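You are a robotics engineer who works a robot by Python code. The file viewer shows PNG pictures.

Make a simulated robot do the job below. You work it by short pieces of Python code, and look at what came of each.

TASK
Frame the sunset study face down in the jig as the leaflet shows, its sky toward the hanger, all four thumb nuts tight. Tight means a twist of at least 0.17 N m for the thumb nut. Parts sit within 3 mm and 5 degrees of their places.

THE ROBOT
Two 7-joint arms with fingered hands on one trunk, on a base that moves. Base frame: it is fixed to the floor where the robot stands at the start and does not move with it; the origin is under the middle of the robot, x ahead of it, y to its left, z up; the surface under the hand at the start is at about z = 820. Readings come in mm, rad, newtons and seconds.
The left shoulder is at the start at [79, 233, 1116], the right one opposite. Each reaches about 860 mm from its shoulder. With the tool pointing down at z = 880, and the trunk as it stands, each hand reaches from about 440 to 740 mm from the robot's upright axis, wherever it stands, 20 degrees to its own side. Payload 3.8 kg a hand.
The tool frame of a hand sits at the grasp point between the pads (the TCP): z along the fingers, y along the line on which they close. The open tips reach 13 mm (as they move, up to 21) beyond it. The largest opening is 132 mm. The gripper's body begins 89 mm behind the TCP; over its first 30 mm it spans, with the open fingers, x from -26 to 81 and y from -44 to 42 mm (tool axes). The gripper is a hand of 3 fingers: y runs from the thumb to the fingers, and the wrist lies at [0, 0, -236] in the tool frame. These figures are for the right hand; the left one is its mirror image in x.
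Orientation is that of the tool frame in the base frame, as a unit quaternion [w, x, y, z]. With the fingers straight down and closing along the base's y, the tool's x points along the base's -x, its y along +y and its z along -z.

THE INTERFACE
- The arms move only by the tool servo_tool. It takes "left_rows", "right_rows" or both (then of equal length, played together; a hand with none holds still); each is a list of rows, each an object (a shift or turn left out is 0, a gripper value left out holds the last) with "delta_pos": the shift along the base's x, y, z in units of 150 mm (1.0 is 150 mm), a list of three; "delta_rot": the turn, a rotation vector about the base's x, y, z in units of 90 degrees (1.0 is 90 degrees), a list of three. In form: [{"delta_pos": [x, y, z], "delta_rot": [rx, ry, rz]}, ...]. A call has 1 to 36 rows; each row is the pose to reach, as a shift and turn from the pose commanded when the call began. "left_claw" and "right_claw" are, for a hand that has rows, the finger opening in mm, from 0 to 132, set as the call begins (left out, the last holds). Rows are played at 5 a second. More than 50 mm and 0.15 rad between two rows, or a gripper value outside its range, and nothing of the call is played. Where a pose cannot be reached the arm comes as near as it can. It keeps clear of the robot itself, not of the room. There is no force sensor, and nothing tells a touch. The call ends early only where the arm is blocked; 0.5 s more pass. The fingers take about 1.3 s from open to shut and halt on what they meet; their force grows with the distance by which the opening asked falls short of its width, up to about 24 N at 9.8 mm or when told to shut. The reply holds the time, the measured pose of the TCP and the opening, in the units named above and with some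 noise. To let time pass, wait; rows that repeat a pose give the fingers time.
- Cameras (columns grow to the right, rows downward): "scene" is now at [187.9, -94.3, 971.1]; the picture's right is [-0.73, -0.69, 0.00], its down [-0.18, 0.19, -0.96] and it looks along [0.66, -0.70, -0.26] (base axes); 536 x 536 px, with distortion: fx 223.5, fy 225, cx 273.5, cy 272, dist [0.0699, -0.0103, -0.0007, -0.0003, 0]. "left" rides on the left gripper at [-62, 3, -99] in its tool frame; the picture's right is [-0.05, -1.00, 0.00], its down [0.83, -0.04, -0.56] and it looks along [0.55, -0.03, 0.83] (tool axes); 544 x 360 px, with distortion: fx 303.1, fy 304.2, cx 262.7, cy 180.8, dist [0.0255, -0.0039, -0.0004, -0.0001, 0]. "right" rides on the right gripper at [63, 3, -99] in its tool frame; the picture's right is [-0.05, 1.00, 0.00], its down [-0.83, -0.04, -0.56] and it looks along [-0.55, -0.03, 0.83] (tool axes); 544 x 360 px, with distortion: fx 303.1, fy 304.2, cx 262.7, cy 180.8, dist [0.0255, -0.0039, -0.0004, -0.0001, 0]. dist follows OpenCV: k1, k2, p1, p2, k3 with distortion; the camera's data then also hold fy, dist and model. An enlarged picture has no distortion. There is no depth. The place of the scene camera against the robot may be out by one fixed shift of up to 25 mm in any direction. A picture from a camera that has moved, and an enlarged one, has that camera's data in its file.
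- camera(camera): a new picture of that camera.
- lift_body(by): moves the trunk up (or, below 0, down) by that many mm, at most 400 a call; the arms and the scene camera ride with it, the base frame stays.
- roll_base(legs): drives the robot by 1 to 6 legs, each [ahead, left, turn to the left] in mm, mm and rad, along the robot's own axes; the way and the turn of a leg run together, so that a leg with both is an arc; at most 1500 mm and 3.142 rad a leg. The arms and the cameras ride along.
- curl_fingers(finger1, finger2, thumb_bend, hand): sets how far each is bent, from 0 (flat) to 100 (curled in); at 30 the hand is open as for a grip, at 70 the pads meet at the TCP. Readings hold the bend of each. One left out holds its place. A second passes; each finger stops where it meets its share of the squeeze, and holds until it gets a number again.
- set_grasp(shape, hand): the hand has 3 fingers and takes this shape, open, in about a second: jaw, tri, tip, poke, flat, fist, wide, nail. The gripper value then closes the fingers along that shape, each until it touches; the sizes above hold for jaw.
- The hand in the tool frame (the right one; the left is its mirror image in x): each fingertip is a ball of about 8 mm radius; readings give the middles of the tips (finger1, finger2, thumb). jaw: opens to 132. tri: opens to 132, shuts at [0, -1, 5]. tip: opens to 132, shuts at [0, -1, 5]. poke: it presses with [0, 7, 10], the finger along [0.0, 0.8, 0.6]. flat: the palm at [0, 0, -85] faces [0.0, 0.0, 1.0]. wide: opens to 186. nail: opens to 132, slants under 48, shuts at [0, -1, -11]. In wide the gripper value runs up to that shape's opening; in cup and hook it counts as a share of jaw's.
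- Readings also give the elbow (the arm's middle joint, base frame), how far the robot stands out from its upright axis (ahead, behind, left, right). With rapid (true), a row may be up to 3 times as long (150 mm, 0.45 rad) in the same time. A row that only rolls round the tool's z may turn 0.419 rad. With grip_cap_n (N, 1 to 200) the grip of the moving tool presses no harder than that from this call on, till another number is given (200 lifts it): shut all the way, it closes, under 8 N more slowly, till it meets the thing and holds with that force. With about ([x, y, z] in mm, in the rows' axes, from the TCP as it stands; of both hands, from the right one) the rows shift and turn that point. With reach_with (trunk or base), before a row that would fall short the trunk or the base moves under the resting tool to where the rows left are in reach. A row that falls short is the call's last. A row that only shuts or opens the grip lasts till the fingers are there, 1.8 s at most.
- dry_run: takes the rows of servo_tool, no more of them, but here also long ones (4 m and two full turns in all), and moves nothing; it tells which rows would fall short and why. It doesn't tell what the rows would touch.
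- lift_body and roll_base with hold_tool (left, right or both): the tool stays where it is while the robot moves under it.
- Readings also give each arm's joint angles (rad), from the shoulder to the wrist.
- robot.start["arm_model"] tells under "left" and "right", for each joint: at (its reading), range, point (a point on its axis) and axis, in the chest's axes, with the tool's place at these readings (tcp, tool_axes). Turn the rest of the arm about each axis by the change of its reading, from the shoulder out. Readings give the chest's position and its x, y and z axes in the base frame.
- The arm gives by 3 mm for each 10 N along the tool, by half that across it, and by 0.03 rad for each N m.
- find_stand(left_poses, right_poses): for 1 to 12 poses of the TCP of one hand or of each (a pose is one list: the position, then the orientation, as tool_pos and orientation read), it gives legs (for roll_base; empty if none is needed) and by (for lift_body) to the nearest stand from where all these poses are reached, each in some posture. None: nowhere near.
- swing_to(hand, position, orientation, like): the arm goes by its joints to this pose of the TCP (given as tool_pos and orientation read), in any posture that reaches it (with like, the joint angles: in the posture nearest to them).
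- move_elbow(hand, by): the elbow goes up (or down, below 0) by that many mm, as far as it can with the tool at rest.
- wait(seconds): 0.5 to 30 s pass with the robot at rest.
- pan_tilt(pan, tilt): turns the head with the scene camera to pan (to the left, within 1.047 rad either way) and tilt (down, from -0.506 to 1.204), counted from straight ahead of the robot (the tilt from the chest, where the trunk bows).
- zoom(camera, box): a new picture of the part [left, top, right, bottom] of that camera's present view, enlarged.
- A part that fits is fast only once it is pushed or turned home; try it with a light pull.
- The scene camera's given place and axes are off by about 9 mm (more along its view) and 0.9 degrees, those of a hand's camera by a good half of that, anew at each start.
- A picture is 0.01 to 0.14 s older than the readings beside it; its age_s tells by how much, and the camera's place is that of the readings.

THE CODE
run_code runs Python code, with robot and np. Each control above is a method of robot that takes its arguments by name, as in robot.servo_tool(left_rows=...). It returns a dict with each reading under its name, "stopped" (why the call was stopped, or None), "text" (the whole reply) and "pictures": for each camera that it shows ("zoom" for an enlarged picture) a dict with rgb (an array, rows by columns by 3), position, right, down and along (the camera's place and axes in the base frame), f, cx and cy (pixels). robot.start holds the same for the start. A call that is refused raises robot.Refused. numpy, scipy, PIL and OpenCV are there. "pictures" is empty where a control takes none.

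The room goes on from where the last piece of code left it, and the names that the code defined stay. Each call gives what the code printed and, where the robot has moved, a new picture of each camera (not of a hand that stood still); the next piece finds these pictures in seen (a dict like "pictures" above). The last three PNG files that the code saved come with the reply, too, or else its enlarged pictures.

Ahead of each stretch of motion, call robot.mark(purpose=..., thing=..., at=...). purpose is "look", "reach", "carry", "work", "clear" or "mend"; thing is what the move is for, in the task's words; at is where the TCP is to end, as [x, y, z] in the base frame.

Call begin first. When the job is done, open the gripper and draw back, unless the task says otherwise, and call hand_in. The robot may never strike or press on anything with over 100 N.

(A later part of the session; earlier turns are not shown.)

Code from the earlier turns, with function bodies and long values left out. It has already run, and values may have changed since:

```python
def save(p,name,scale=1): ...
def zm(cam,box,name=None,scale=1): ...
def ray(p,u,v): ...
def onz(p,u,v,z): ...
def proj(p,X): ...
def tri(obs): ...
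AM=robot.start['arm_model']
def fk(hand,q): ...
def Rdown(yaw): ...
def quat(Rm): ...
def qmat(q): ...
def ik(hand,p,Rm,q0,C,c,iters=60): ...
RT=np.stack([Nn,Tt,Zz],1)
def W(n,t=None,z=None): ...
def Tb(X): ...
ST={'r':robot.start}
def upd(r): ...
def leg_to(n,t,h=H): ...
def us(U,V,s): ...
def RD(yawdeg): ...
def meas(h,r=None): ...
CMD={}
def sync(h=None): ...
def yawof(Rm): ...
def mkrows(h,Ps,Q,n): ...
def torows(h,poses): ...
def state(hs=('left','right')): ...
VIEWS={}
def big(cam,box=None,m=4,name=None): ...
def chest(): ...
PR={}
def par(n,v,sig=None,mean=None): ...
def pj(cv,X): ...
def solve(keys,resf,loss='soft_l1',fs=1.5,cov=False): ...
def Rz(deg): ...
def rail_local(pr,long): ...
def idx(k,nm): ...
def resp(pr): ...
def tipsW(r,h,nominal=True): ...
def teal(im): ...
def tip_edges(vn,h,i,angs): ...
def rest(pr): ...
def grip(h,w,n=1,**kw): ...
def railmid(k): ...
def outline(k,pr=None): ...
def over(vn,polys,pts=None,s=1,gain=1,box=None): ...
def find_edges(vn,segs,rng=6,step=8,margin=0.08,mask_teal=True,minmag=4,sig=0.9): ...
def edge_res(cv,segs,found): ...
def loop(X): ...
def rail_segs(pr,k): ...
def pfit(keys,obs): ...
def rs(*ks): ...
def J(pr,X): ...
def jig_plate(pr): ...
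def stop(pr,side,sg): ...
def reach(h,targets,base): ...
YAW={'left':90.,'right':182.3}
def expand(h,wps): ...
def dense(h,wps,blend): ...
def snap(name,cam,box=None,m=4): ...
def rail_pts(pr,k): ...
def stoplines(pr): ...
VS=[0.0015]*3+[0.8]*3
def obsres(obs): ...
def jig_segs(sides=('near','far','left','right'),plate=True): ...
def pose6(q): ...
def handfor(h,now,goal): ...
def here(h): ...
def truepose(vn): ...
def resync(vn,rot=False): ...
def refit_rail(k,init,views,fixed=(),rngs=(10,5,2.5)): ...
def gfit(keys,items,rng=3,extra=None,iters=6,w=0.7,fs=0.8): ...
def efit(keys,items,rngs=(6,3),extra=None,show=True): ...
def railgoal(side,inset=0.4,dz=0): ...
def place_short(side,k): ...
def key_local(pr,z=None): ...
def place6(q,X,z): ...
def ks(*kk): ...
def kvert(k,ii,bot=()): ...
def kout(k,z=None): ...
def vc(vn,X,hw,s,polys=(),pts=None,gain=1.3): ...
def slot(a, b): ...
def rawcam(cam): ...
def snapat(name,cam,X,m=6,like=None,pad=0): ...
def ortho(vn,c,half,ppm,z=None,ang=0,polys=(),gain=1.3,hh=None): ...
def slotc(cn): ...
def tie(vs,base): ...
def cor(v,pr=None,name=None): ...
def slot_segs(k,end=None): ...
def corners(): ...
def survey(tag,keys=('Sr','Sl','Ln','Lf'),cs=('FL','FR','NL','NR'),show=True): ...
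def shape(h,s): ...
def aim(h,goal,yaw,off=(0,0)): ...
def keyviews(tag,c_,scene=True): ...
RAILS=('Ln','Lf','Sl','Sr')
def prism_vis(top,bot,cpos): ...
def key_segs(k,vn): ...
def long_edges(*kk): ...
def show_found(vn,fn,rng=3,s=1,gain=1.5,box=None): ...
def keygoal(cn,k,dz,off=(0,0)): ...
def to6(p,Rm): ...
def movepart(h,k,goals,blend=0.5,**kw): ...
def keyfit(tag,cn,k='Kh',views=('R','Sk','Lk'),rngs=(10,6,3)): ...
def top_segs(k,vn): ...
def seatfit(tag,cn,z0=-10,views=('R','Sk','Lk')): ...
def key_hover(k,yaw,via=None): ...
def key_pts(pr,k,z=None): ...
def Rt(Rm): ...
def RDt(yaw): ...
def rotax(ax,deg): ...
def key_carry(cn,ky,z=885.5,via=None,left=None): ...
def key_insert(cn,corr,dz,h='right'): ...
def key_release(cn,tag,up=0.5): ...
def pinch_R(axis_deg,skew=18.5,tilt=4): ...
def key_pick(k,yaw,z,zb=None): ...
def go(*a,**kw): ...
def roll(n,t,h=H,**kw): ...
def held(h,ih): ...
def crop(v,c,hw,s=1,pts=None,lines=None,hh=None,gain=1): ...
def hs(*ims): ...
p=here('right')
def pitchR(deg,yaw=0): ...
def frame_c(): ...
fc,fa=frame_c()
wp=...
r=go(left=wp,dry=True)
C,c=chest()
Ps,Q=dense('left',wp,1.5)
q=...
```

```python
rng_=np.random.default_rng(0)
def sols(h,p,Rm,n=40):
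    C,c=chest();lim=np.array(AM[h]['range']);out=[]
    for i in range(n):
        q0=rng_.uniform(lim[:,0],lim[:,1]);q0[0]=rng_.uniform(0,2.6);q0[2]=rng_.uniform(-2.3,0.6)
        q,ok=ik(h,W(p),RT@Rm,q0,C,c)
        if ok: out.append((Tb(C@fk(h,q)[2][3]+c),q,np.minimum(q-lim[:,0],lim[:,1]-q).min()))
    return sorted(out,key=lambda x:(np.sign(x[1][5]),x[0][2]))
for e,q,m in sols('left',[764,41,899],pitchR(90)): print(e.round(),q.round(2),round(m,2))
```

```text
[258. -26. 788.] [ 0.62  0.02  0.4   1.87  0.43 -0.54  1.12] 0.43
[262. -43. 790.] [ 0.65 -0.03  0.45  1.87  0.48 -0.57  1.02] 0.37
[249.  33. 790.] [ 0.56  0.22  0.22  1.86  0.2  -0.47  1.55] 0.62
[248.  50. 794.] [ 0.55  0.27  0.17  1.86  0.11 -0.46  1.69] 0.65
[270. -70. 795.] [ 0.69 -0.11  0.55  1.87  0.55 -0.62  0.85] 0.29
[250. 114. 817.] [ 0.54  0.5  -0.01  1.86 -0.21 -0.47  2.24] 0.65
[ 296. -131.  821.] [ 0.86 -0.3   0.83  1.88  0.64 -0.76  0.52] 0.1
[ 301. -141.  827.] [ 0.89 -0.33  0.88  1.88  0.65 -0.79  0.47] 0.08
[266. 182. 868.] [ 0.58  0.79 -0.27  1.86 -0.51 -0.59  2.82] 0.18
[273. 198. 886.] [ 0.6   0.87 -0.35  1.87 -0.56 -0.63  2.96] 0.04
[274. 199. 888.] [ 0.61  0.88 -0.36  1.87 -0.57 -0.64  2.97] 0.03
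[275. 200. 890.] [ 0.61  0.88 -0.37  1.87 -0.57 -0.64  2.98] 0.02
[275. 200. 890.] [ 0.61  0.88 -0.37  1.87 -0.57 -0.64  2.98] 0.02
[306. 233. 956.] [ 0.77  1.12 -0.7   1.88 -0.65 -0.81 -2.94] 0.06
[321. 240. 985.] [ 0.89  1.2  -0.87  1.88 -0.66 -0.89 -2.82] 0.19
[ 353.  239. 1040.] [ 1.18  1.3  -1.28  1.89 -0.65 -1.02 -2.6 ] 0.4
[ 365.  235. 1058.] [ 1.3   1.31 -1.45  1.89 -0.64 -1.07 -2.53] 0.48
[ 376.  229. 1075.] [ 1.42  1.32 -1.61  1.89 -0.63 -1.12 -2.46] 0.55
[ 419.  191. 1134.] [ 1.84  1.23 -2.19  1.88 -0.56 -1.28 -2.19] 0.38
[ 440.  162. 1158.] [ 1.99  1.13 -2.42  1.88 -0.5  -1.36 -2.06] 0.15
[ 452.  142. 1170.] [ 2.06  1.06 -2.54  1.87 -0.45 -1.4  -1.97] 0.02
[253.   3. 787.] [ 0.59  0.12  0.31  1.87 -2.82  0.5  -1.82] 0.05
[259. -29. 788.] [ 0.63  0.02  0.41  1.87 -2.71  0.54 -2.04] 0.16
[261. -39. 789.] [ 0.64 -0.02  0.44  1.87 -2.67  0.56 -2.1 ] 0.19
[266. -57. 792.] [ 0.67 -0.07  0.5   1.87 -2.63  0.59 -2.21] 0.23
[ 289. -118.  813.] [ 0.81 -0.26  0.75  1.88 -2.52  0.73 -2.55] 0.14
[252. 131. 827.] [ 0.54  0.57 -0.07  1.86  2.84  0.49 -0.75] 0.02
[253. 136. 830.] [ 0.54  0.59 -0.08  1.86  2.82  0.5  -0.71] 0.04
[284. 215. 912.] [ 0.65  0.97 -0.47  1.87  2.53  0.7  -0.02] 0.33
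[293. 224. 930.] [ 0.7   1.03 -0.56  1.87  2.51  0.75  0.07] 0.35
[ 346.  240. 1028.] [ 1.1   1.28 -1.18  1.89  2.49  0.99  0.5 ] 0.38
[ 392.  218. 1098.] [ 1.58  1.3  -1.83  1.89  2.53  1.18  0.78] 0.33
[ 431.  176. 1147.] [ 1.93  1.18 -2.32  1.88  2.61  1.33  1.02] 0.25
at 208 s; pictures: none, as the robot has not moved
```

```python
def jpath(h,q0,q1,n=11,show=True):
    C,c=chest();out=[]
    for s in np.linspace(0,1,n):
        p,Rm,pts,_=fk(h,np.array(q0)*(1-s)+np.array(q1)*s);out.append((C@p+c,C@Rm))
        if show: print(Tb(C@p+c).round(),'z',Tb(C@Rm[:,2]).round(2),'x',Tb(C@Rm[:,0]).round(2),'elbow',Tb(C@pts[3]+c).round(),'wrist',Tb(C@pts[5]+c).round())
    return out
C,c=chest();q0=np.array(ST['r']['left_joint angles'])
qa,ok=ik('left',W(700,41,915),RT@pitchR(90),[1.2,1.4,-1.3,2.1,-0.64,-1.2,-2.55],C,c);print(qa,ok);jpath('left',q0,qa)
qb,ok=ik('left',W(700,20,990),RT@pitchR(85),qa,C,c);print(qb,ok)
qc,ok=ik('left',W(552,-354,960),RD(0),[2.15,0.3,-1.25,1.4,-1.5,1.7,0],C,c);print(qc,ok);_=jpath('left',qb,qc)
```

```text
[ 1.158  1.432 -1.355  2.142 -0.666 -1.174 -2.601] True
[ 559.   46. 1021.] z [ 0. -0. -1.] x [-0.01 -1.    0.  ] elbow [ 335.  240. 1210.] wrist [ 559.   47. 1257.]
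[579. -10. 990.] z [ 0.06 -0.23 -0.97] x [-0.35 -0.92  0.19] elbow [ 341.  241. 1198.] wrist [ 565.   44. 1219.]
[597. -61. 971.] z [ 0.12 -0.44 -0.89] x [-0.62 -0.73  0.27] elbow [ 345.  242. 1185.] wrist [ 567.   43. 1181.]
[ 614. -104.  963.] z [ 0.2  -0.61 -0.76] x [-0.82 -0.54  0.21] elbow [ 347.  244. 1171.] wrist [ 566.   41. 1144.]
[ 634. -133.  963.] z [ 0.31 -0.73 -0.61] x [-0.91 -0.41  0.03] elbow [ 349.  246. 1157.] wrist [ 561.   41. 1106.]
[ 657. -145.  967.] z [ 0.44 -0.78 -0.44] x [-0.9  -0.39 -0.21] elbow [ 349.  248. 1142.] wrist [ 553.   40. 1070.]
[ 680. -139.  968.] z [ 0.59 -0.76 -0.28] x [-0.78 -0.43 -0.46] elbow [ 348.  250. 1127.] wrist [ 541.   40. 1035.]
[ 701. -114.  965.] z [ 0.74 -0.65 -0.15] x [-0.56 -0.47 -0.68] elbow [ 345.  252. 1112.] wrist [ 526.   41. 1002.]
[714. -74. 955.] z [ 0.87 -0.48 -0.07] x [-0.3  -0.43 -0.85] elbow [ 341.  254. 1097.] wrist [508.  41. 971.]
[715. -20. 938.] z [ 0.97 -0.26 -0.02] x [-0.09 -0.27 -0.96] elbow [ 335.  257. 1082.] wrist [487.  41. 942.]
[700.  41. 915.] z [ 1.  0. -0.] x [-0.  0. -1.] elbow [ 327.  259. 1067.] wrist [464.  41. 915.]
[ 1.341  1.541 -1.281  2.313 -0.288 -1.148 -2.807] True
[ 2.071  0.446 -1.21   1.487 -1.46   1.68  -0.069] True
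[700.  20. 990.] z [ 1.    0.   -0.09] x [-0.09  0.   -1.  ] elbow [ 325.  263. 1116.] wrist [ 465.   20. 1011.]
[ 717.  -83. 1014.] z [ 0.95 -0.33 -0.02] x [-0.1  -0.24 -0.97] elbow [ 356.  245. 1105.] wrist [ 494.   -6. 1019.]
[ 707. -179. 1034.] z [ 0.79 -0.61  0.02] x [-0.26 -0.36 -0.9 ] elbow [ 386.  223. 1097.] wrist [ 520.  -35. 1030.]
[ 678. -262. 1045.] z [ 0.57 -0.82 -0.  ] x [-0.47 -0.33 -0.82] elbow [ 414.  197. 1094.] wrist [ 542.  -68. 1045.]
[ 638. -327. 1042.] z [ 0.33 -0.94 -0.09] x [-0.67 -0.16 -0.72] elbow [ 440.  167. 1095.] wrist [ 561. -104. 1063.]
[ 597. -371. 1027.] z [ 0.1  -0.97 -0.24] x [-0.8   0.07 -0.6 ] elbow [ 462.  134. 1100.] wrist [ 574. -143. 1083.]
[ 564. -396. 1003.] z [-0.08 -0.9  -0.44] x [-0.86  0.28 -0.42] elbow [ 480.   98. 1108.] wrist [ 582. -184. 1106.]
[ 543. -402.  977.] z [-0.17 -0.75 -0.64] x [-0.89  0.39 -0.22] elbow [ 494.   60. 1119.] wrist [ 584. -226. 1129.]
[ 536. -394.  957.] z [-0.18 -0.53 -0.83] x [-0.93  0.37 -0.04] elbow [ 502.   20. 1132.] wrist [ 579. -268. 1152.]
[ 541. -376.  950.] z [-0.12 -0.28 -0.95] x [-0.97  0.23  0.05] elbow [ 505.  -21. 1146.] wrist [ 569. -311. 1175.]
[ 552. -354.  960.] z [ 0. -0. -1.] x [-1. -0. -0.] elbow [ 502.  -61. 1161.] wrist [ 552. -354. 1196.]
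at 208 s; pictures: none, as the robot has not moved
```

```python
pre=np.array([640,41,925.])
qa,ok=ik('left',W(pre),RT@pitchR(90),qa,C,c);print(qa,ok);_=jpath('left',q0,qa,n=6)
def swing(h,p,Rm,like):
    r=upd(robot.swing_to(hand=h,position=[float(x) for x in W(p)],orientation=[float(x) for x in quat(RT@Rm)],like=[float(x) for x in like]))
    CMD[h]=(W(p),RT@Rm);YAW[h]=None;state([h]);return r
robot.mark(purpose='reach',thing='mat in the rack',at=list(W(764,41,899)))
swing('left',pre,pitchR(90),qa)
shape('left','wide')
```

```text
[ 1.084  1.53  -1.378  2.343 -0.725 -1.294 -2.614] True
[ 559.   46. 1021.] z [ 0. -0. -1.] x [-0.01 -1.    0.  ] elbow [ 335.  240. 1210.] wrist [ 559.   47. 1257.]
[588. -61. 964.] z [ 0.12 -0.44 -0.89] x [-0.64 -0.72  0.27] elbow [ 339.  246. 1184.] wrist [ 558.   43. 1174.]
[ 611. -134.  953.] z [ 0.3  -0.74 -0.6 ] x [-0.92 -0.39  0.02] elbow [ 338.  252. 1157.] wrist [ 540.   41. 1096.]
[ 643. -141.  961.] z [ 0.58 -0.77 -0.27] x [-0.78 -0.42 -0.47] elbow [ 331.  259. 1131.] wrist [ 506.   41. 1026.]
[665. -75. 955.] z [ 0.87 -0.49 -0.06] x [-0.3  -0.43 -0.85] elbow [ 318.  266. 1106.] wrist [460.  41. 968.]
[640.  41. 925.] z [ 1. -0. -0.] x [-0.  0. -1.] elbow [ 301.  273. 1083.] wrist [404.  41. 925.]
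left pos [639.735  39.56  925.5  ] yaw -0.17 z-axis [100.   -0.3   0.1] err [-0.265 -1.44   0.5  ] [ 0.254 -0.031 -0.165] grip 131.8 jaw 
   tips [[-12.0, 74.1, 4.9], [11.4, 74.7, 5.4], [0.2, -75.3, 3.7]] q [1.044, 1.529, -1.337, 2.335, -0.73, -1.276, -2.618] elbow [ 296.  271. 1080.]
t 212.9 base [ 104.818 -266.002] head -0.003 chest z 1108.3 stopped None
left pos [639.853  39.285 925.8  ] yaw -0.24 z-axis [100.   -0.4   0.1] err [-0.147 -1.715  0.8  ] [ 0.016 -0.079 -0.245] grip 185.2 wide 
   tips [[-12.8, 101.0, -12.6], [12.5, 101.6, -12.2], [0.0, -101.5, -15.2]] q [1.044, 1.529, -1.337, 2.335, -0.73, -1.276, -2.618] elbow [ 296.  271. 1080.]
t 213.8 base [ 104.818 -266.002] head -0.003 chest z 1108.3 stopped None
at 214 s; pictures: scene, left
```

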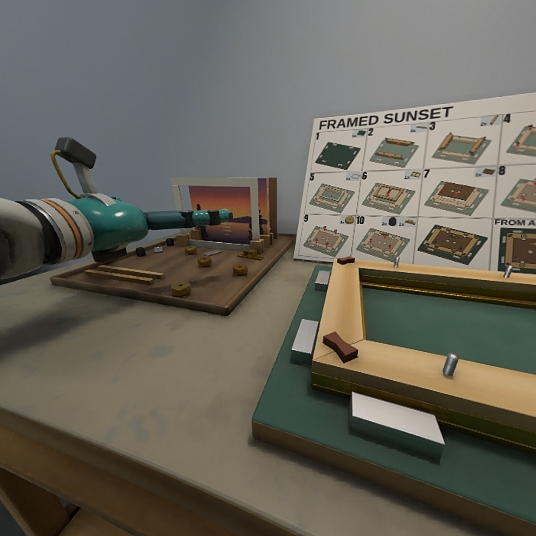

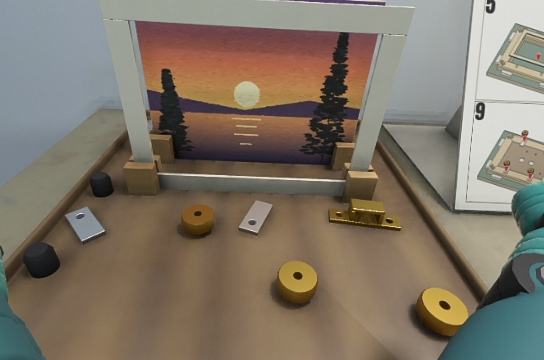

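```python
import inspect
state()
snap('m0','left')
snap('m0s','scene')
save(VIEWS['m0']['rgb'],'m0.png') if 'rgb' in VIEWS['m0'] else print(VIEWS['m0'].keys())
```

```text
left pos [639.853  39.285 925.8  ] yaw -0.24 z-axis [100.   -0.4   0.1] err [-0.147 -1.715  0.8  ] [ 0.016 -0.079 -0.245] grip 185.2 wide 
   tips [[-12.8, 101.0, -12.6], [12.5, 101.6, -12.2], [0.0, -101.5, -15.2]] q [1.044, 1.529, -1.337, 2.335, -0.73, -1.276, -2.618] elbow [ 296.  271. 1080.]
right pos [ 551.584 -559.937 1000.5  ] yaw 89.83 z-axis [   0.6   -0.2 -100. ] err [ 1.974 -4.376  0.   ] [-0.095 -0.35   0.064] grip 37.2 tip 
   tips [[11.7, 28.0, 4.6], [-11.9, 27.9, 6.2], [0.0, -28.6, 4.9]] q [1.761, 1.525, -1.009, 1.972, -1.3, 1.728, 0.911] elbow [ 344. -772. 1183.]
t 213.8 base [ 104.818 -266.002] head -0.003 chest z 1108.3 stopped None
at 214 s; pictures: none, as the robot has not moved
```

```python
print(VIEWS['m0'].keys())
save(VIEWS['m0']['rgb'],'m0.png',2)
save(VIEWS['m0s']['rgb'],'m0s.png',2)
```

```text
dict_keys(['rgb', 'position', 'right', 'down', 'along', 'f', 'cx', 'cy', 'cam', 'r'])
at 214 s; pictures: none, as the robot has not moved
```

```python
import os
print(os.getcwd(), VIEWS['m0']['rgb'].shape, VIEWS['m0s']['rgb'].shape, [ (f,os.path.getsize(f)) for f in os.listdir('.') if f.startswith('m0')])
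save(VIEWS['m0']['rgb'],'a.png',0.7)
```

```text
/workdir/runs/start0 (1423, 2139, 3) (1989, 2001, 3) [('m0.png', 5995910), ('m0s.png', 8455320)]
at 214 s; pictures: a.png
```

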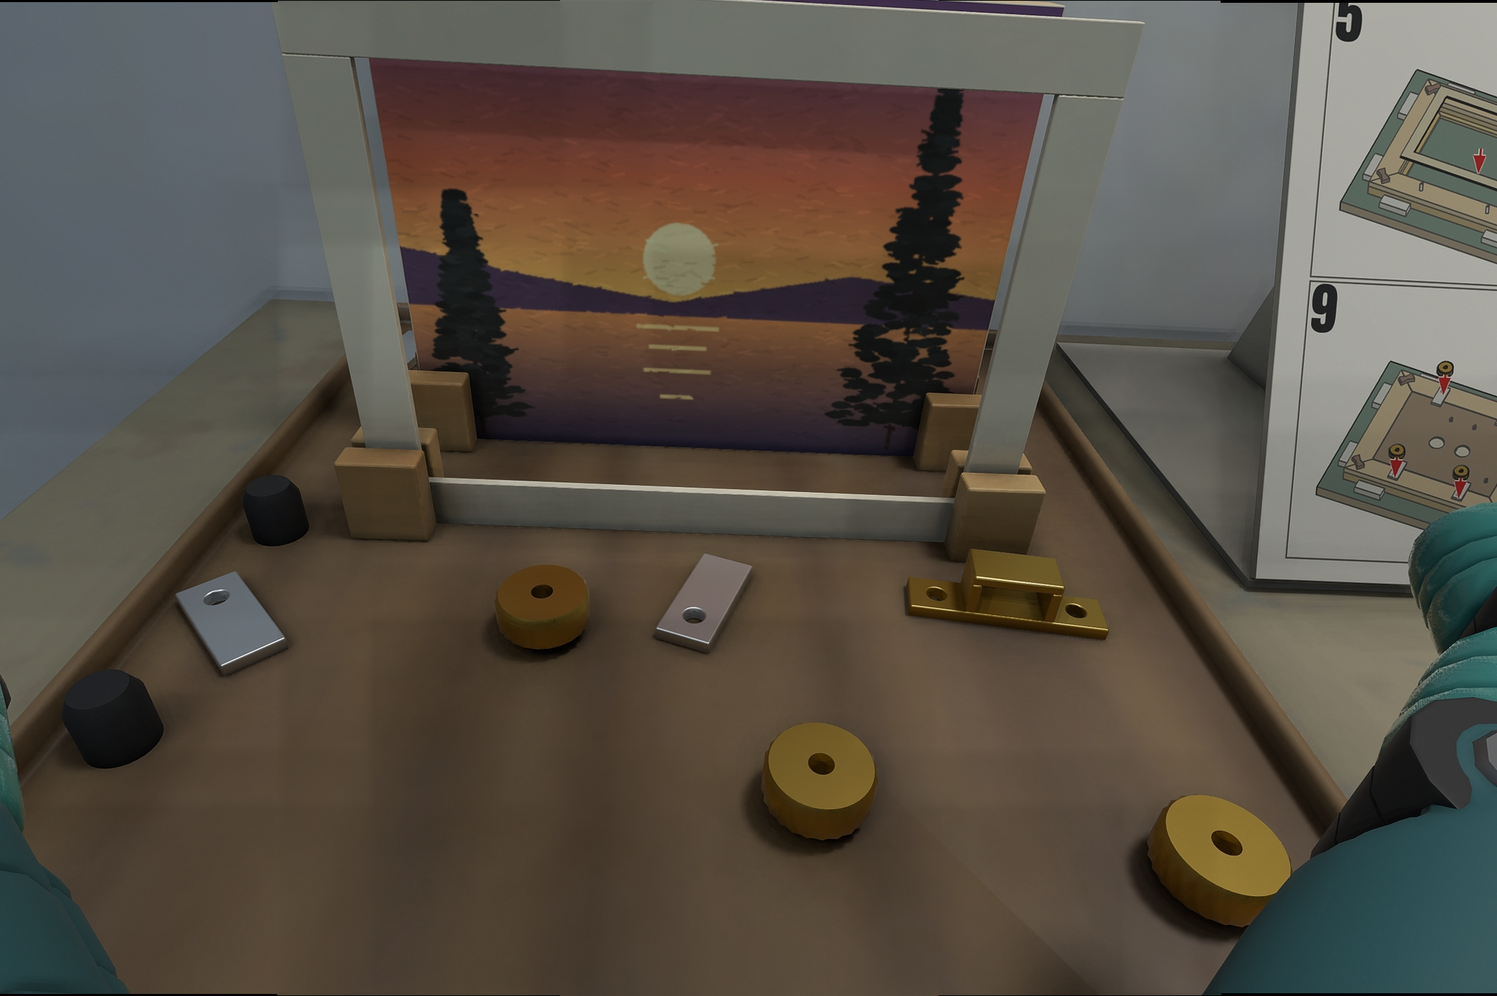

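```python
print(list(VIEWS.keys()))
print([k for k in PR if not k.startswith('v_')])
v=VIEWS['m0']
k=1/0.7
ims=[crop(v,(x*k,y*k),130,1.5,gain=1.3) for x,y in [(330,50),(1080,80),(410,470),(985,490)]]
save(hs(*ims),'a.png')
save(VIEWS['m0s']['rgb'],'b.png',0.6)
```

```text
['R1', 'S1', 'L1', 'R2', 'L2', 'S2', 'R3', 'S3', 'S4', 'R4', 'S5', 'R0', 'S0', 'R0z', 'S6', 'R6', 'L6', 'S7', 'L7', 'R8', 'R9', 'S10', 'R10', 'L10', 'S11', 'L11', 'R12', 'S13', 'R13', 'L13', 'S14', 'L14', 'R15', 'S16', 'R16', 'L16', 'S17', 'L17', 'LcFL', 'ScFL', 'LcFR', 'ScFR', 'LcNL', 'ScNL', 'LcNR', 'ScNR', 'R17', 'S17b', 'L18', 'S18', 'R19', 'R20', 'R21', 'L21', 'Lk21', 'S21', 'Sk21', 'R22', 'L22', 'Lk22', 'S22', 'Sk22', 'R23', 'L23', 'Lk23', 'S23', 'Sk23', 'Sk24', 'R24', 'L24', 'Lk24', 'S24', 'R25', 'L25', 'Lk25', 'S25', 'Sk25', 'Rk', 'Rg', 'Sg', 'St', 'R30', 'R31', 'L31', 'Lk31', 'S31', 'Sk31', 'R32', 'L32', 'Lk32', 'S32', 'Sk32', 'R33', 'L33', 'Lk33', 'S33', 'Sk33', 'R34', 'L34', 'Lk34', 'S34', 'Sk34', 'L35', 'S35', 'R36', 'L36', 'Lk36', 'S36', 'Sk36', 'R37', 'L37', 'Lk37', 'S37', 'Sk37', 'R38', 'L38', 'Lk38', 'S38', 'Sk38', 'R39', 'L39', 'Lk39', 'S39', 'Sk39', 'Sx', 'R40', 'L40', 'Lk40', 'S40', 'Sk40', 'R41', 'L41', 'Lk41', 'S41', 'Sk41', 'R42', 'L42', 'Lk42', 'S42', 'Sk42', 'R43', 'L43', 'Lk43', 'S43', 'Sk43', 'R44', 'L44', 'Lk44', 'S44', 'Sk44', 'S45', 'Sleaf', 'L46', 'S46', 'S46f', 'm0', 'm0s']
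['cal_right', 'cal_left', 'cal_scene', 'shift', 'raild', 'ztop', 'L1', 'L2', 'S2', 'S1', 'tipm', 'L1b', 'jig', 'jigd', 'Lh', 'Ln', 'L2b', 'Lf', 'Lh10', 'Lh6', 'S1b', 'Sh', 'Sl', 'S2b', 'Sr', 'keyd', 'zfloor', 'K1', 'K2', 'K3', 'K4', 'K1b', 'K2b', 'K3b', 'K4b', 'Kh', 'KeyNR', 'Ky', 'Ky2', 'KeyNL', 'K3c', 'KeyFL', 'K4c', 'KeyFR']
at 214 s; pictures: a.png, b.png
```

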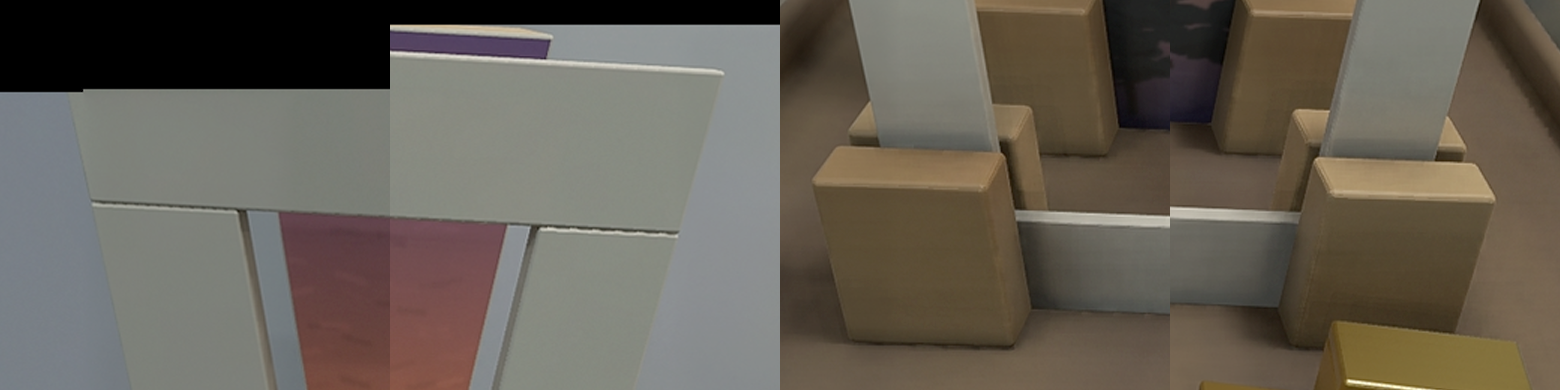

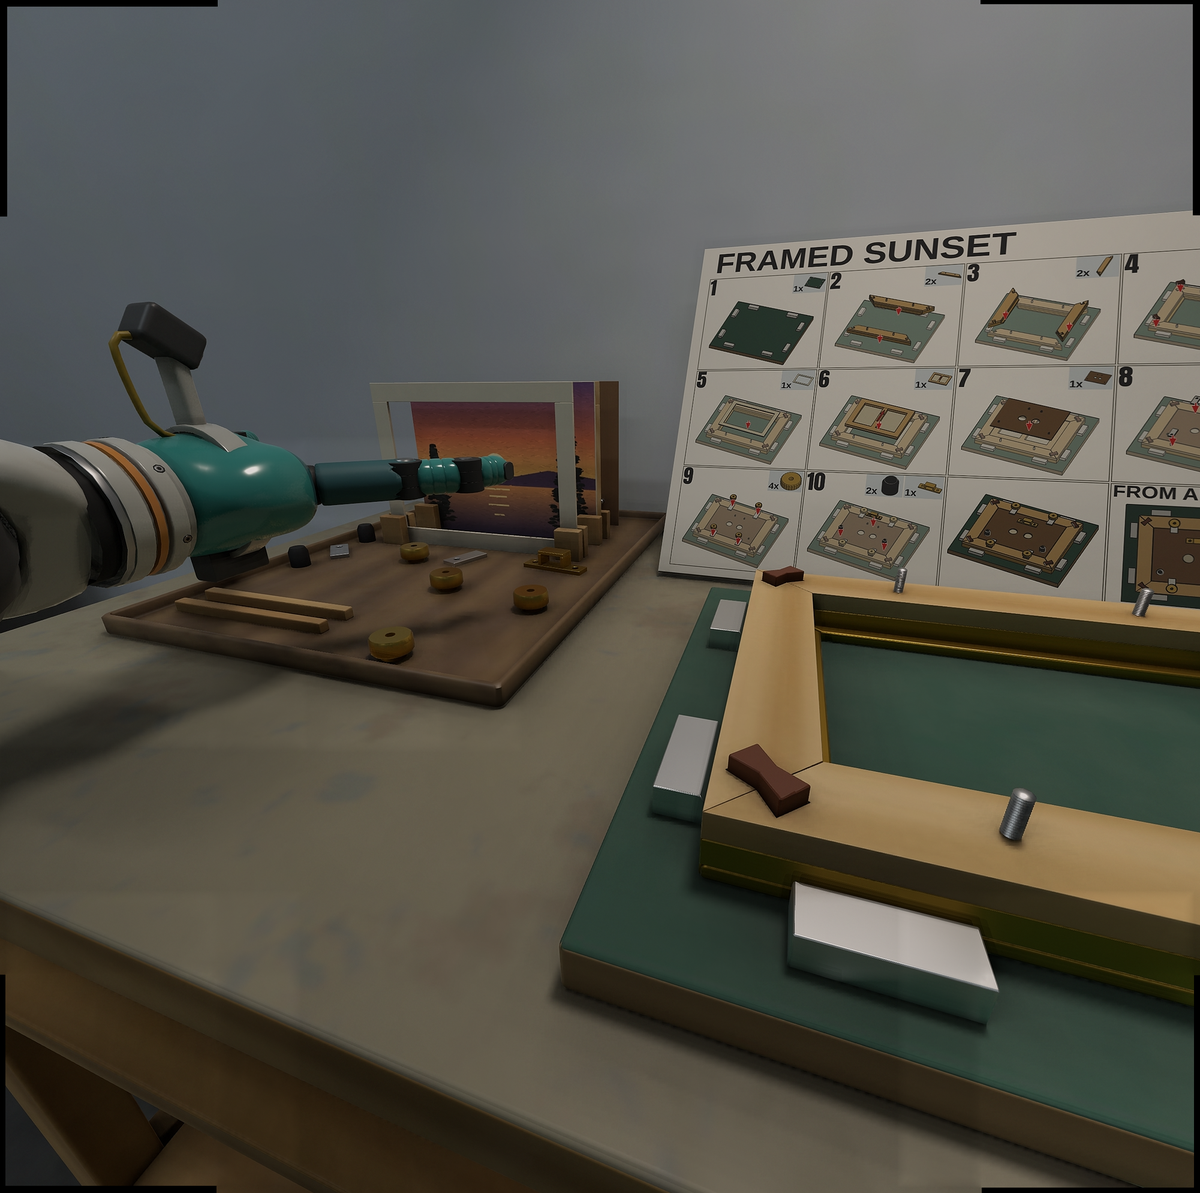

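```python
from scipy.spatial.transform import Rotation as Rot
def rvm(v): return Rot.from_rotvec(np.radians(v)).as_matrix()
# board model: local x = width (T), y = height, z = normal toward the robot when upright; origin at middle of the front face
B_up=np.array([[0,0,-1],[-1,0,0],[0,1,0.]])   # columns: x->-T, y->+Z, z->-N
print(np.linalg.det(B_up))
def bpose(pr,k,B=B_up): p=pr[k];return p[:3],rvm(p[3:6])@B
def rect(a,b,z=0): return np.array([[-a,-b,z],[a,-b,z],[a,b,z],[-a,b,z]],float)
par('mat0',[765,41.2,899.5,0,0,0],[3,3,1.5,0.3,3,2])
par('matd',[100,75,84,59,3.5],[0.5,0.5,0.5,0.5,0.7])
def mat_pts(pr,k='mat0',B=B_up):
    c,R=bpose(pr,k,B);d=pr['matd']
    return [X@R.T+c for X in (rect(d[0],d[1]),rect(d[2],d[3]),rect(d[0],d[1],-d[4]),rect(d[2],d[3],-d[4]))]
P=mat_pts(PR)
cl=lambda X:np.vstack([X,X[:1]])
save(over('m0',[cl(x) for x in P],s=0.9,box=[300,0,1750,900]),'a.png')
c_=pj(cor('m0s'),P[0]);print(c_)
save(over('m0s',[cl(x) for x in P],s=2.5,box=[560,580,1060,980]),'b.png')
```

```text
1.0
[[660.372 902.399]
 [964.565 930.949]
 [955.337 636.462]
 [616.504 638.632]]
at 214 s; pictures: a.png, b.png
```

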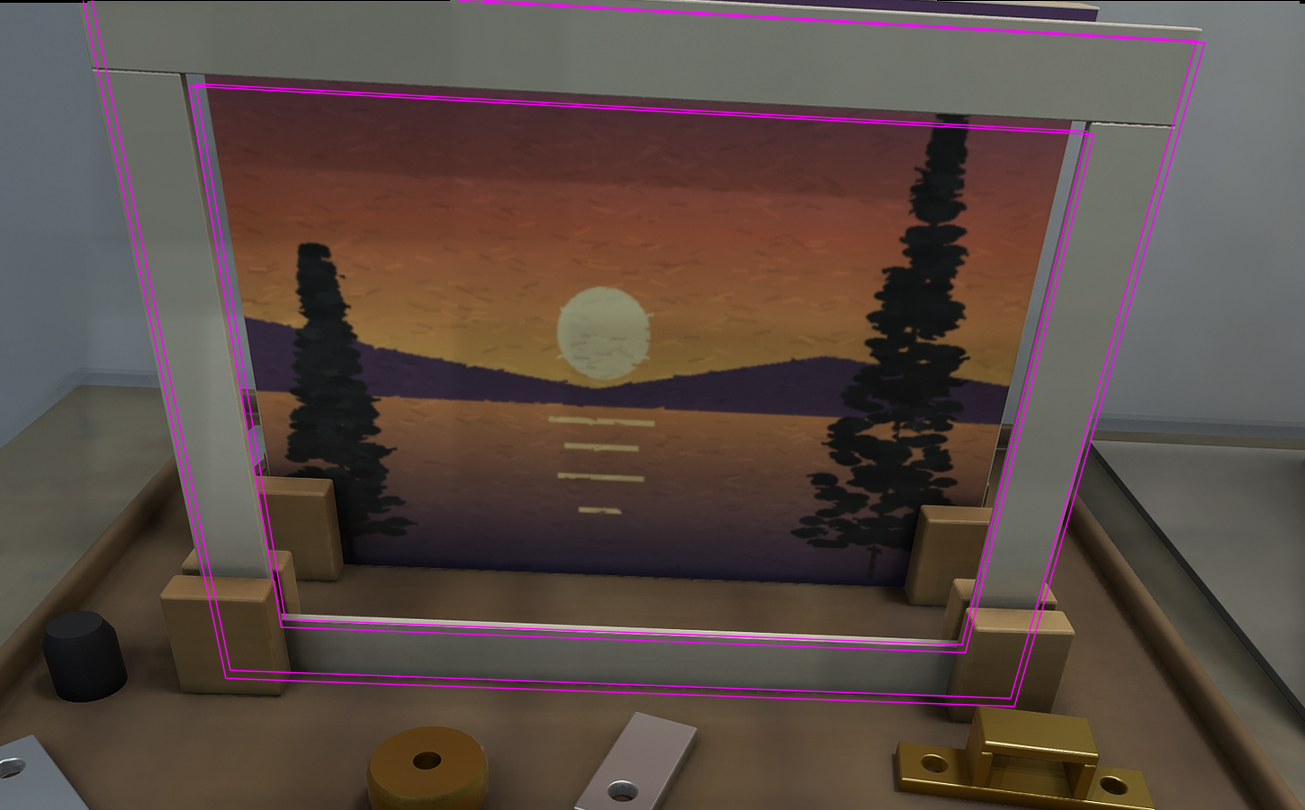

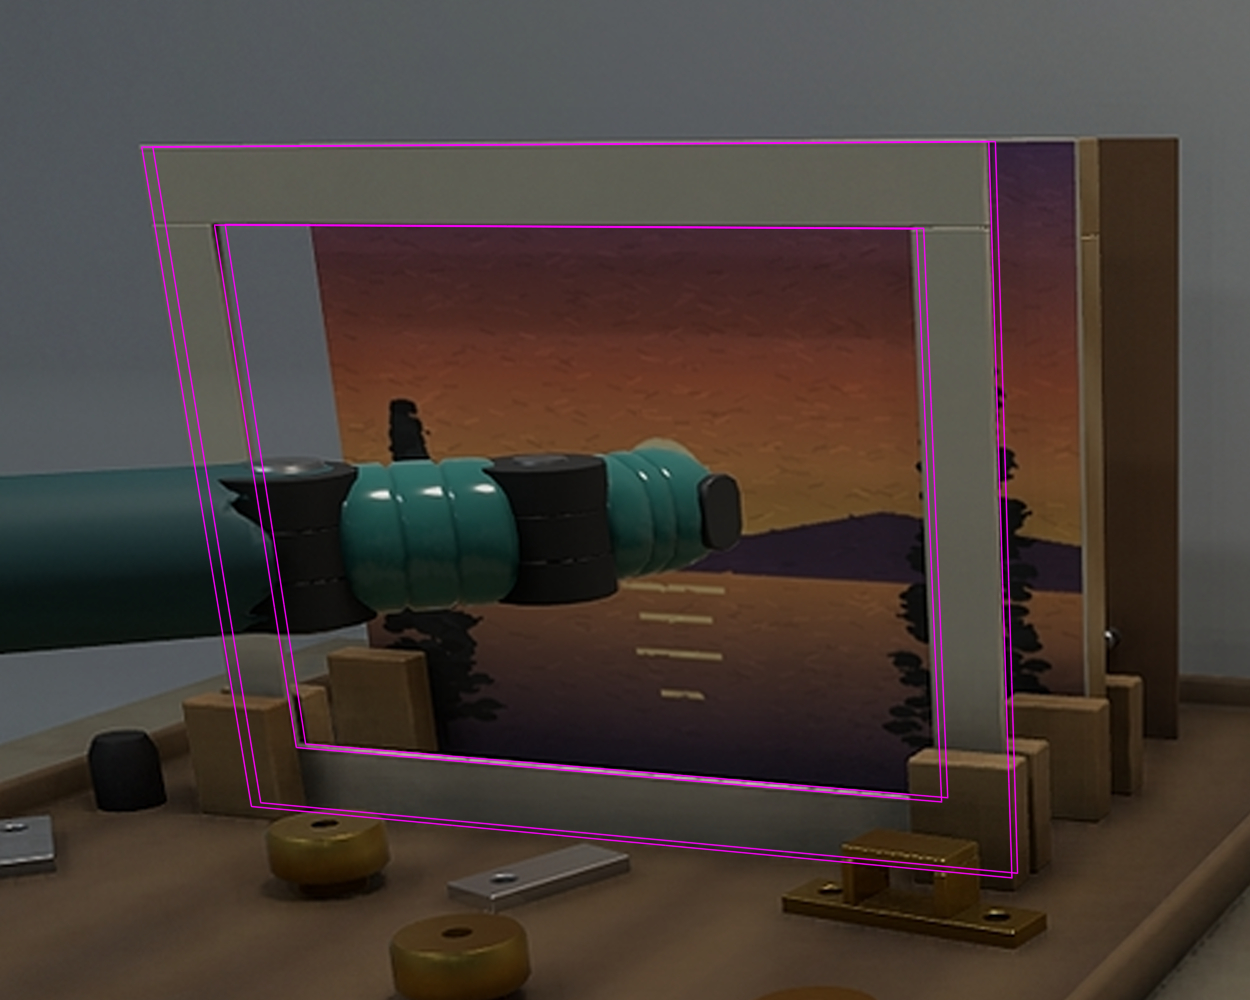

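```python
print(VS)
def seg(a,b,f0=0,f1=1): return (a+(b-a)*f0,a+(b-a)*f1)
def mat_segs_L(pr):
    O,I,Ob,Ib=mat_pts(pr)
    return [seg(O[0],O[3],0.22,0.85),seg(O[1],O[2],0.22,1),seg(I[3],I[2]),seg(Ib[0],Ib[1],0.05,0.95),seg(O[0],O[1],0.15,0.85),seg(Ib[0],Ib[3],0.12,0.3),seg(Ib[1],Ib[2],0.12,0.5),seg(Ib[0],Ib[3],0.7,1),seg(Ib[1],Ib[2],0.7,1),seg(O[2],O[3],0,0.55)]
def mat_segs_S(pr):
    O,I,Ob,Ib=mat_pts(pr)
    return [seg(O[0],O[3],0.6,1),seg(Ob[1],Ob[2],0.25,1),seg(I[3],I[2]),seg(Ib[0],Ib[1],0.05,0.9),seg(I[1],I[2],0.15,1),seg(Ib[0],Ib[3],0.6,1),seg(O[2],O[3])]
PR['v_m0'][:]=0
efit(['mat0','v_m0','v_m0s'],[('m0',mat_segs_L),('m0s',mat_segs_S)],rngs=(16,8,4))
efit(['mat0','matd','v_m0','v_m0s'],[('m0',mat_segs_L),('m0s',mat_segs_S)],rngs=(3,3))
print(PR['v_m0'],PR['v_m0s'],truepose('m0'))
P=mat_pts(PR)
save(over('m0',[cl(x) for x in P],s=0.9,box=[300,0,1750,900]),'a.png')
```

```text
[0.0015, 0.0015, 0.0015, 0.8, 0.8, 0.8]
[('m0', 220, 0.77), ('m0s', 140, 0.25)]
mat0 [763.899  42.142 900.878  -0.036  -0.063  -0.617] +- [0.644 0.661 0.62  0.073 0.114 0.141]
[('m0', 219, 0.12), ('m0s', 140, 0.11)]
mat0 [765.272  42.348 900.714  -0.034  -0.001  -0.321] +- [0.929 0.711 0.641 0.074 0.133 0.123]
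matd [100.071  75.046  84.105  59.107   2.266] +- [0.239 0.178 0.201 0.147 0.2  ]
[-0.001 -0.     0.     0.107  0.709  0.374] [ 0.001  0.    -0.    -0.043 -0.441 -0.1  ] (array([639.735,  39.181, 924.953]), array([[ 0.001,  0.004,  1.   ],
       [ 0.001,  1.   , -0.004],
       [-1.   ,  0.001,  0.001]]))
at 214 s; pictures: a.png
```

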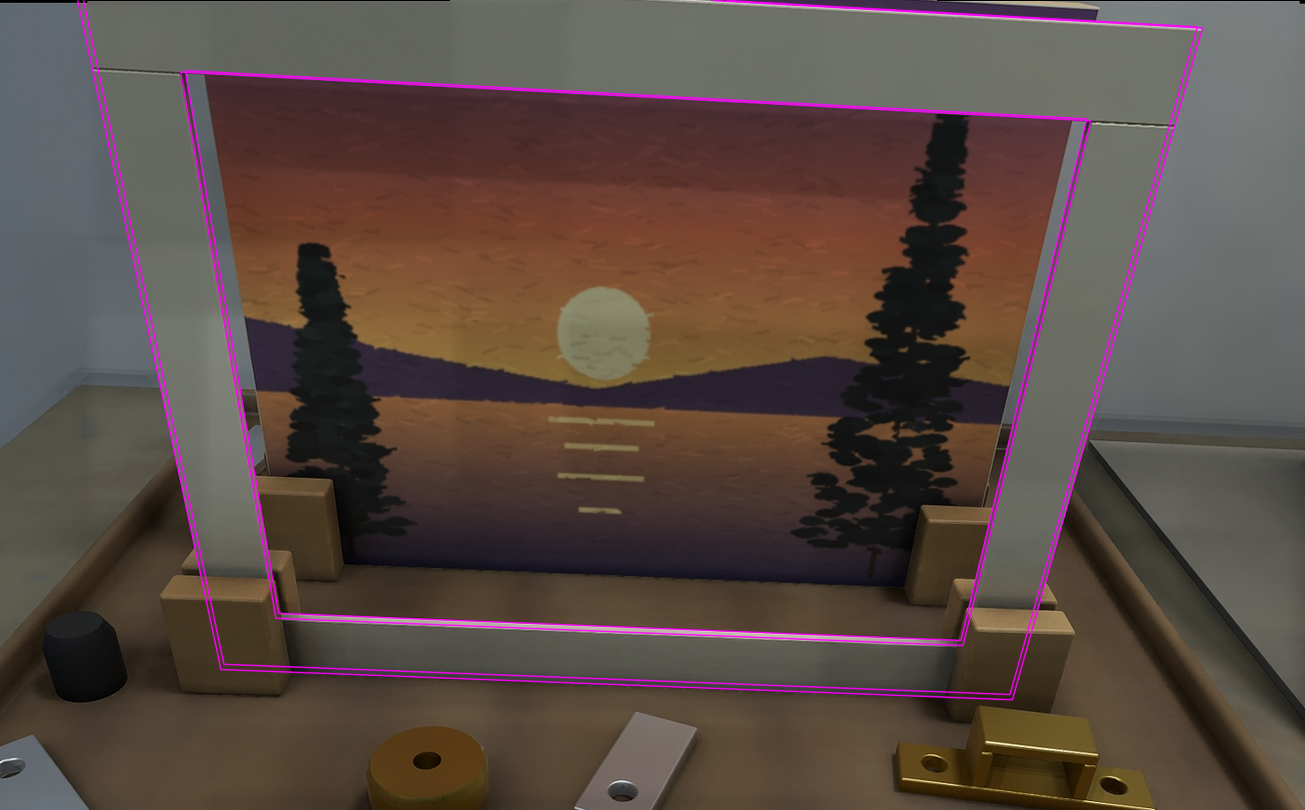

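```python
robot.mark(purpose='reach',thing='mat',at=[float(x) for x in W((764,44.3,901))])
go(left=[((705,43.5,908),pitchR(90),18),((745,44.3,901),pitchR(90),14),((764,44.3,901),pitchR(90),9)],lc=120)
state(['left'])
snap('m1','left');snap('m1s','scene',[130,140,330,290],4)
save(VIEWS['m1']['rgb'],'a.png',0.7);save(VIEWS['m1s']['rgb'],'b.png',1.3)
```

```text
left pos [763.121  44.658 901.   ] yaw 23.01 z-axis [92.  39.1  0.1] err [-0.879  0.358 -0.   ] [ 0.106 -0.043 -0.081] grip 119.6 wide 
   tips [[-12.0, 67.2, 4.8], [12.6, 68.2, 5.4], [-0.4, -68.5, 3.6]] q [1.222, 1.066, -1.229, 1.845, -0.436, -1.501, -2.845] elbow [394. 188. 998.]
t 216.9 base [ 104.818 -266.002] head -0.003 chest z 1108.3 stopped None
left pos [763.121  44.658 901.   ] yaw 23.01 z-axis [92.  39.1  0.1] err [-0.879  0.358 -0.   ] [ 0.106 -0.043 -0.081] grip 119.6 wide 
   tips [[-12.0, 67.2, 4.8], [12.6, 68.2, 5.4], [-0.4, -68.5, 3.6]] q [1.222, 1.066, -1.229, 1.845, -0.436, -1.501, -2.845] elbow [394. 188. 998.]
t 216.9 base [ 104.818 -266.002] head -0.003 chest z 1108.3 stopped None
at 217 s; pictures: scene, left, a.png, b.png
```

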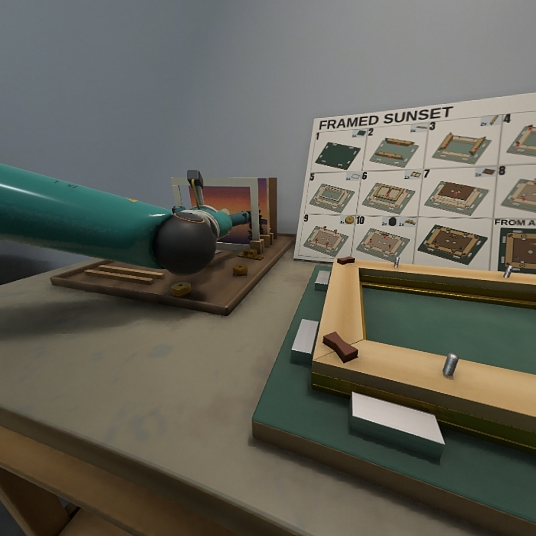

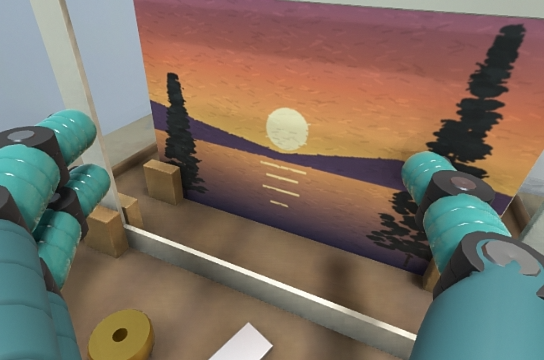

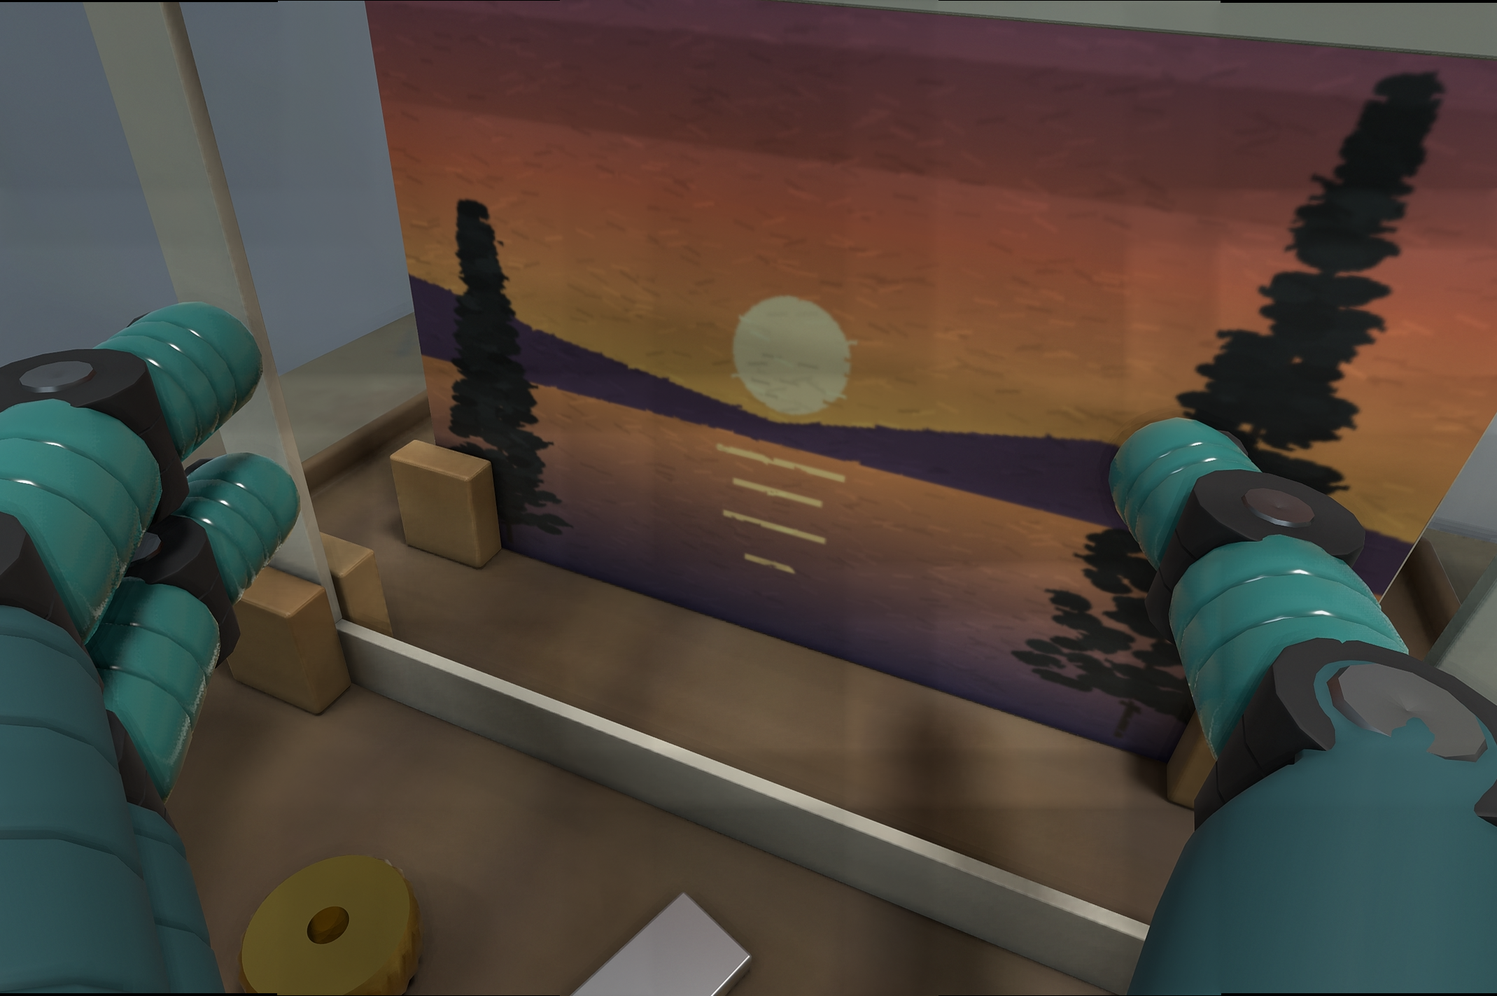

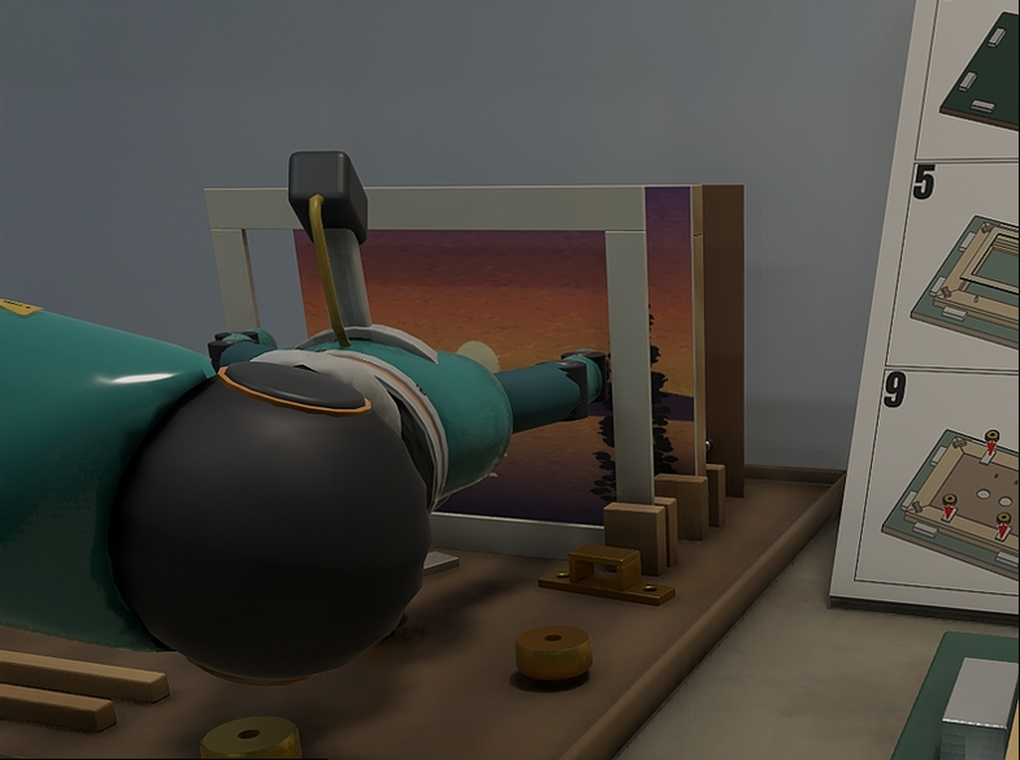

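```python
def lv(deg,yaw=0): return RT@pitchR(deg,yaw)
robot.mark(purpose='mend',thing='mat',at=[float(x) for x in W((764,44.0,901))])
go(left=[((764,44.0,901),RT@Rz(-0.3)@pitchR(90),10)])
snap('m2','left');snap('m2s','scene',[130,140,330,290],4)
save(VIEWS['m2']['rgb'],'a.png',0.7);save(VIEWS['m2s']['rgb'],'b.png',1.3)
```

```text
left pos [764.053  44.512 900.4  ] yaw -0.15 z-axis [100.   -0.3  -0.6] err [ 0.053  0.512 -0.6  ] [0.015 0.334 0.151] grip 119.6 wide 
   tips [[-12.0, 67.2, 4.8], [12.6, 68.2, 5.4], [-0.4, -68.5, 3.6]] q [1.162, 1.311, -1.265, 1.887, -0.651, -1.0, -2.594] elbow [ 349.  239. 1043.]
t 218.8 base [ 104.818 -266.002] head -0.003 chest z 1108.3 stopped None
at 219 s; pictures: scene, left, a.png, b.png
```

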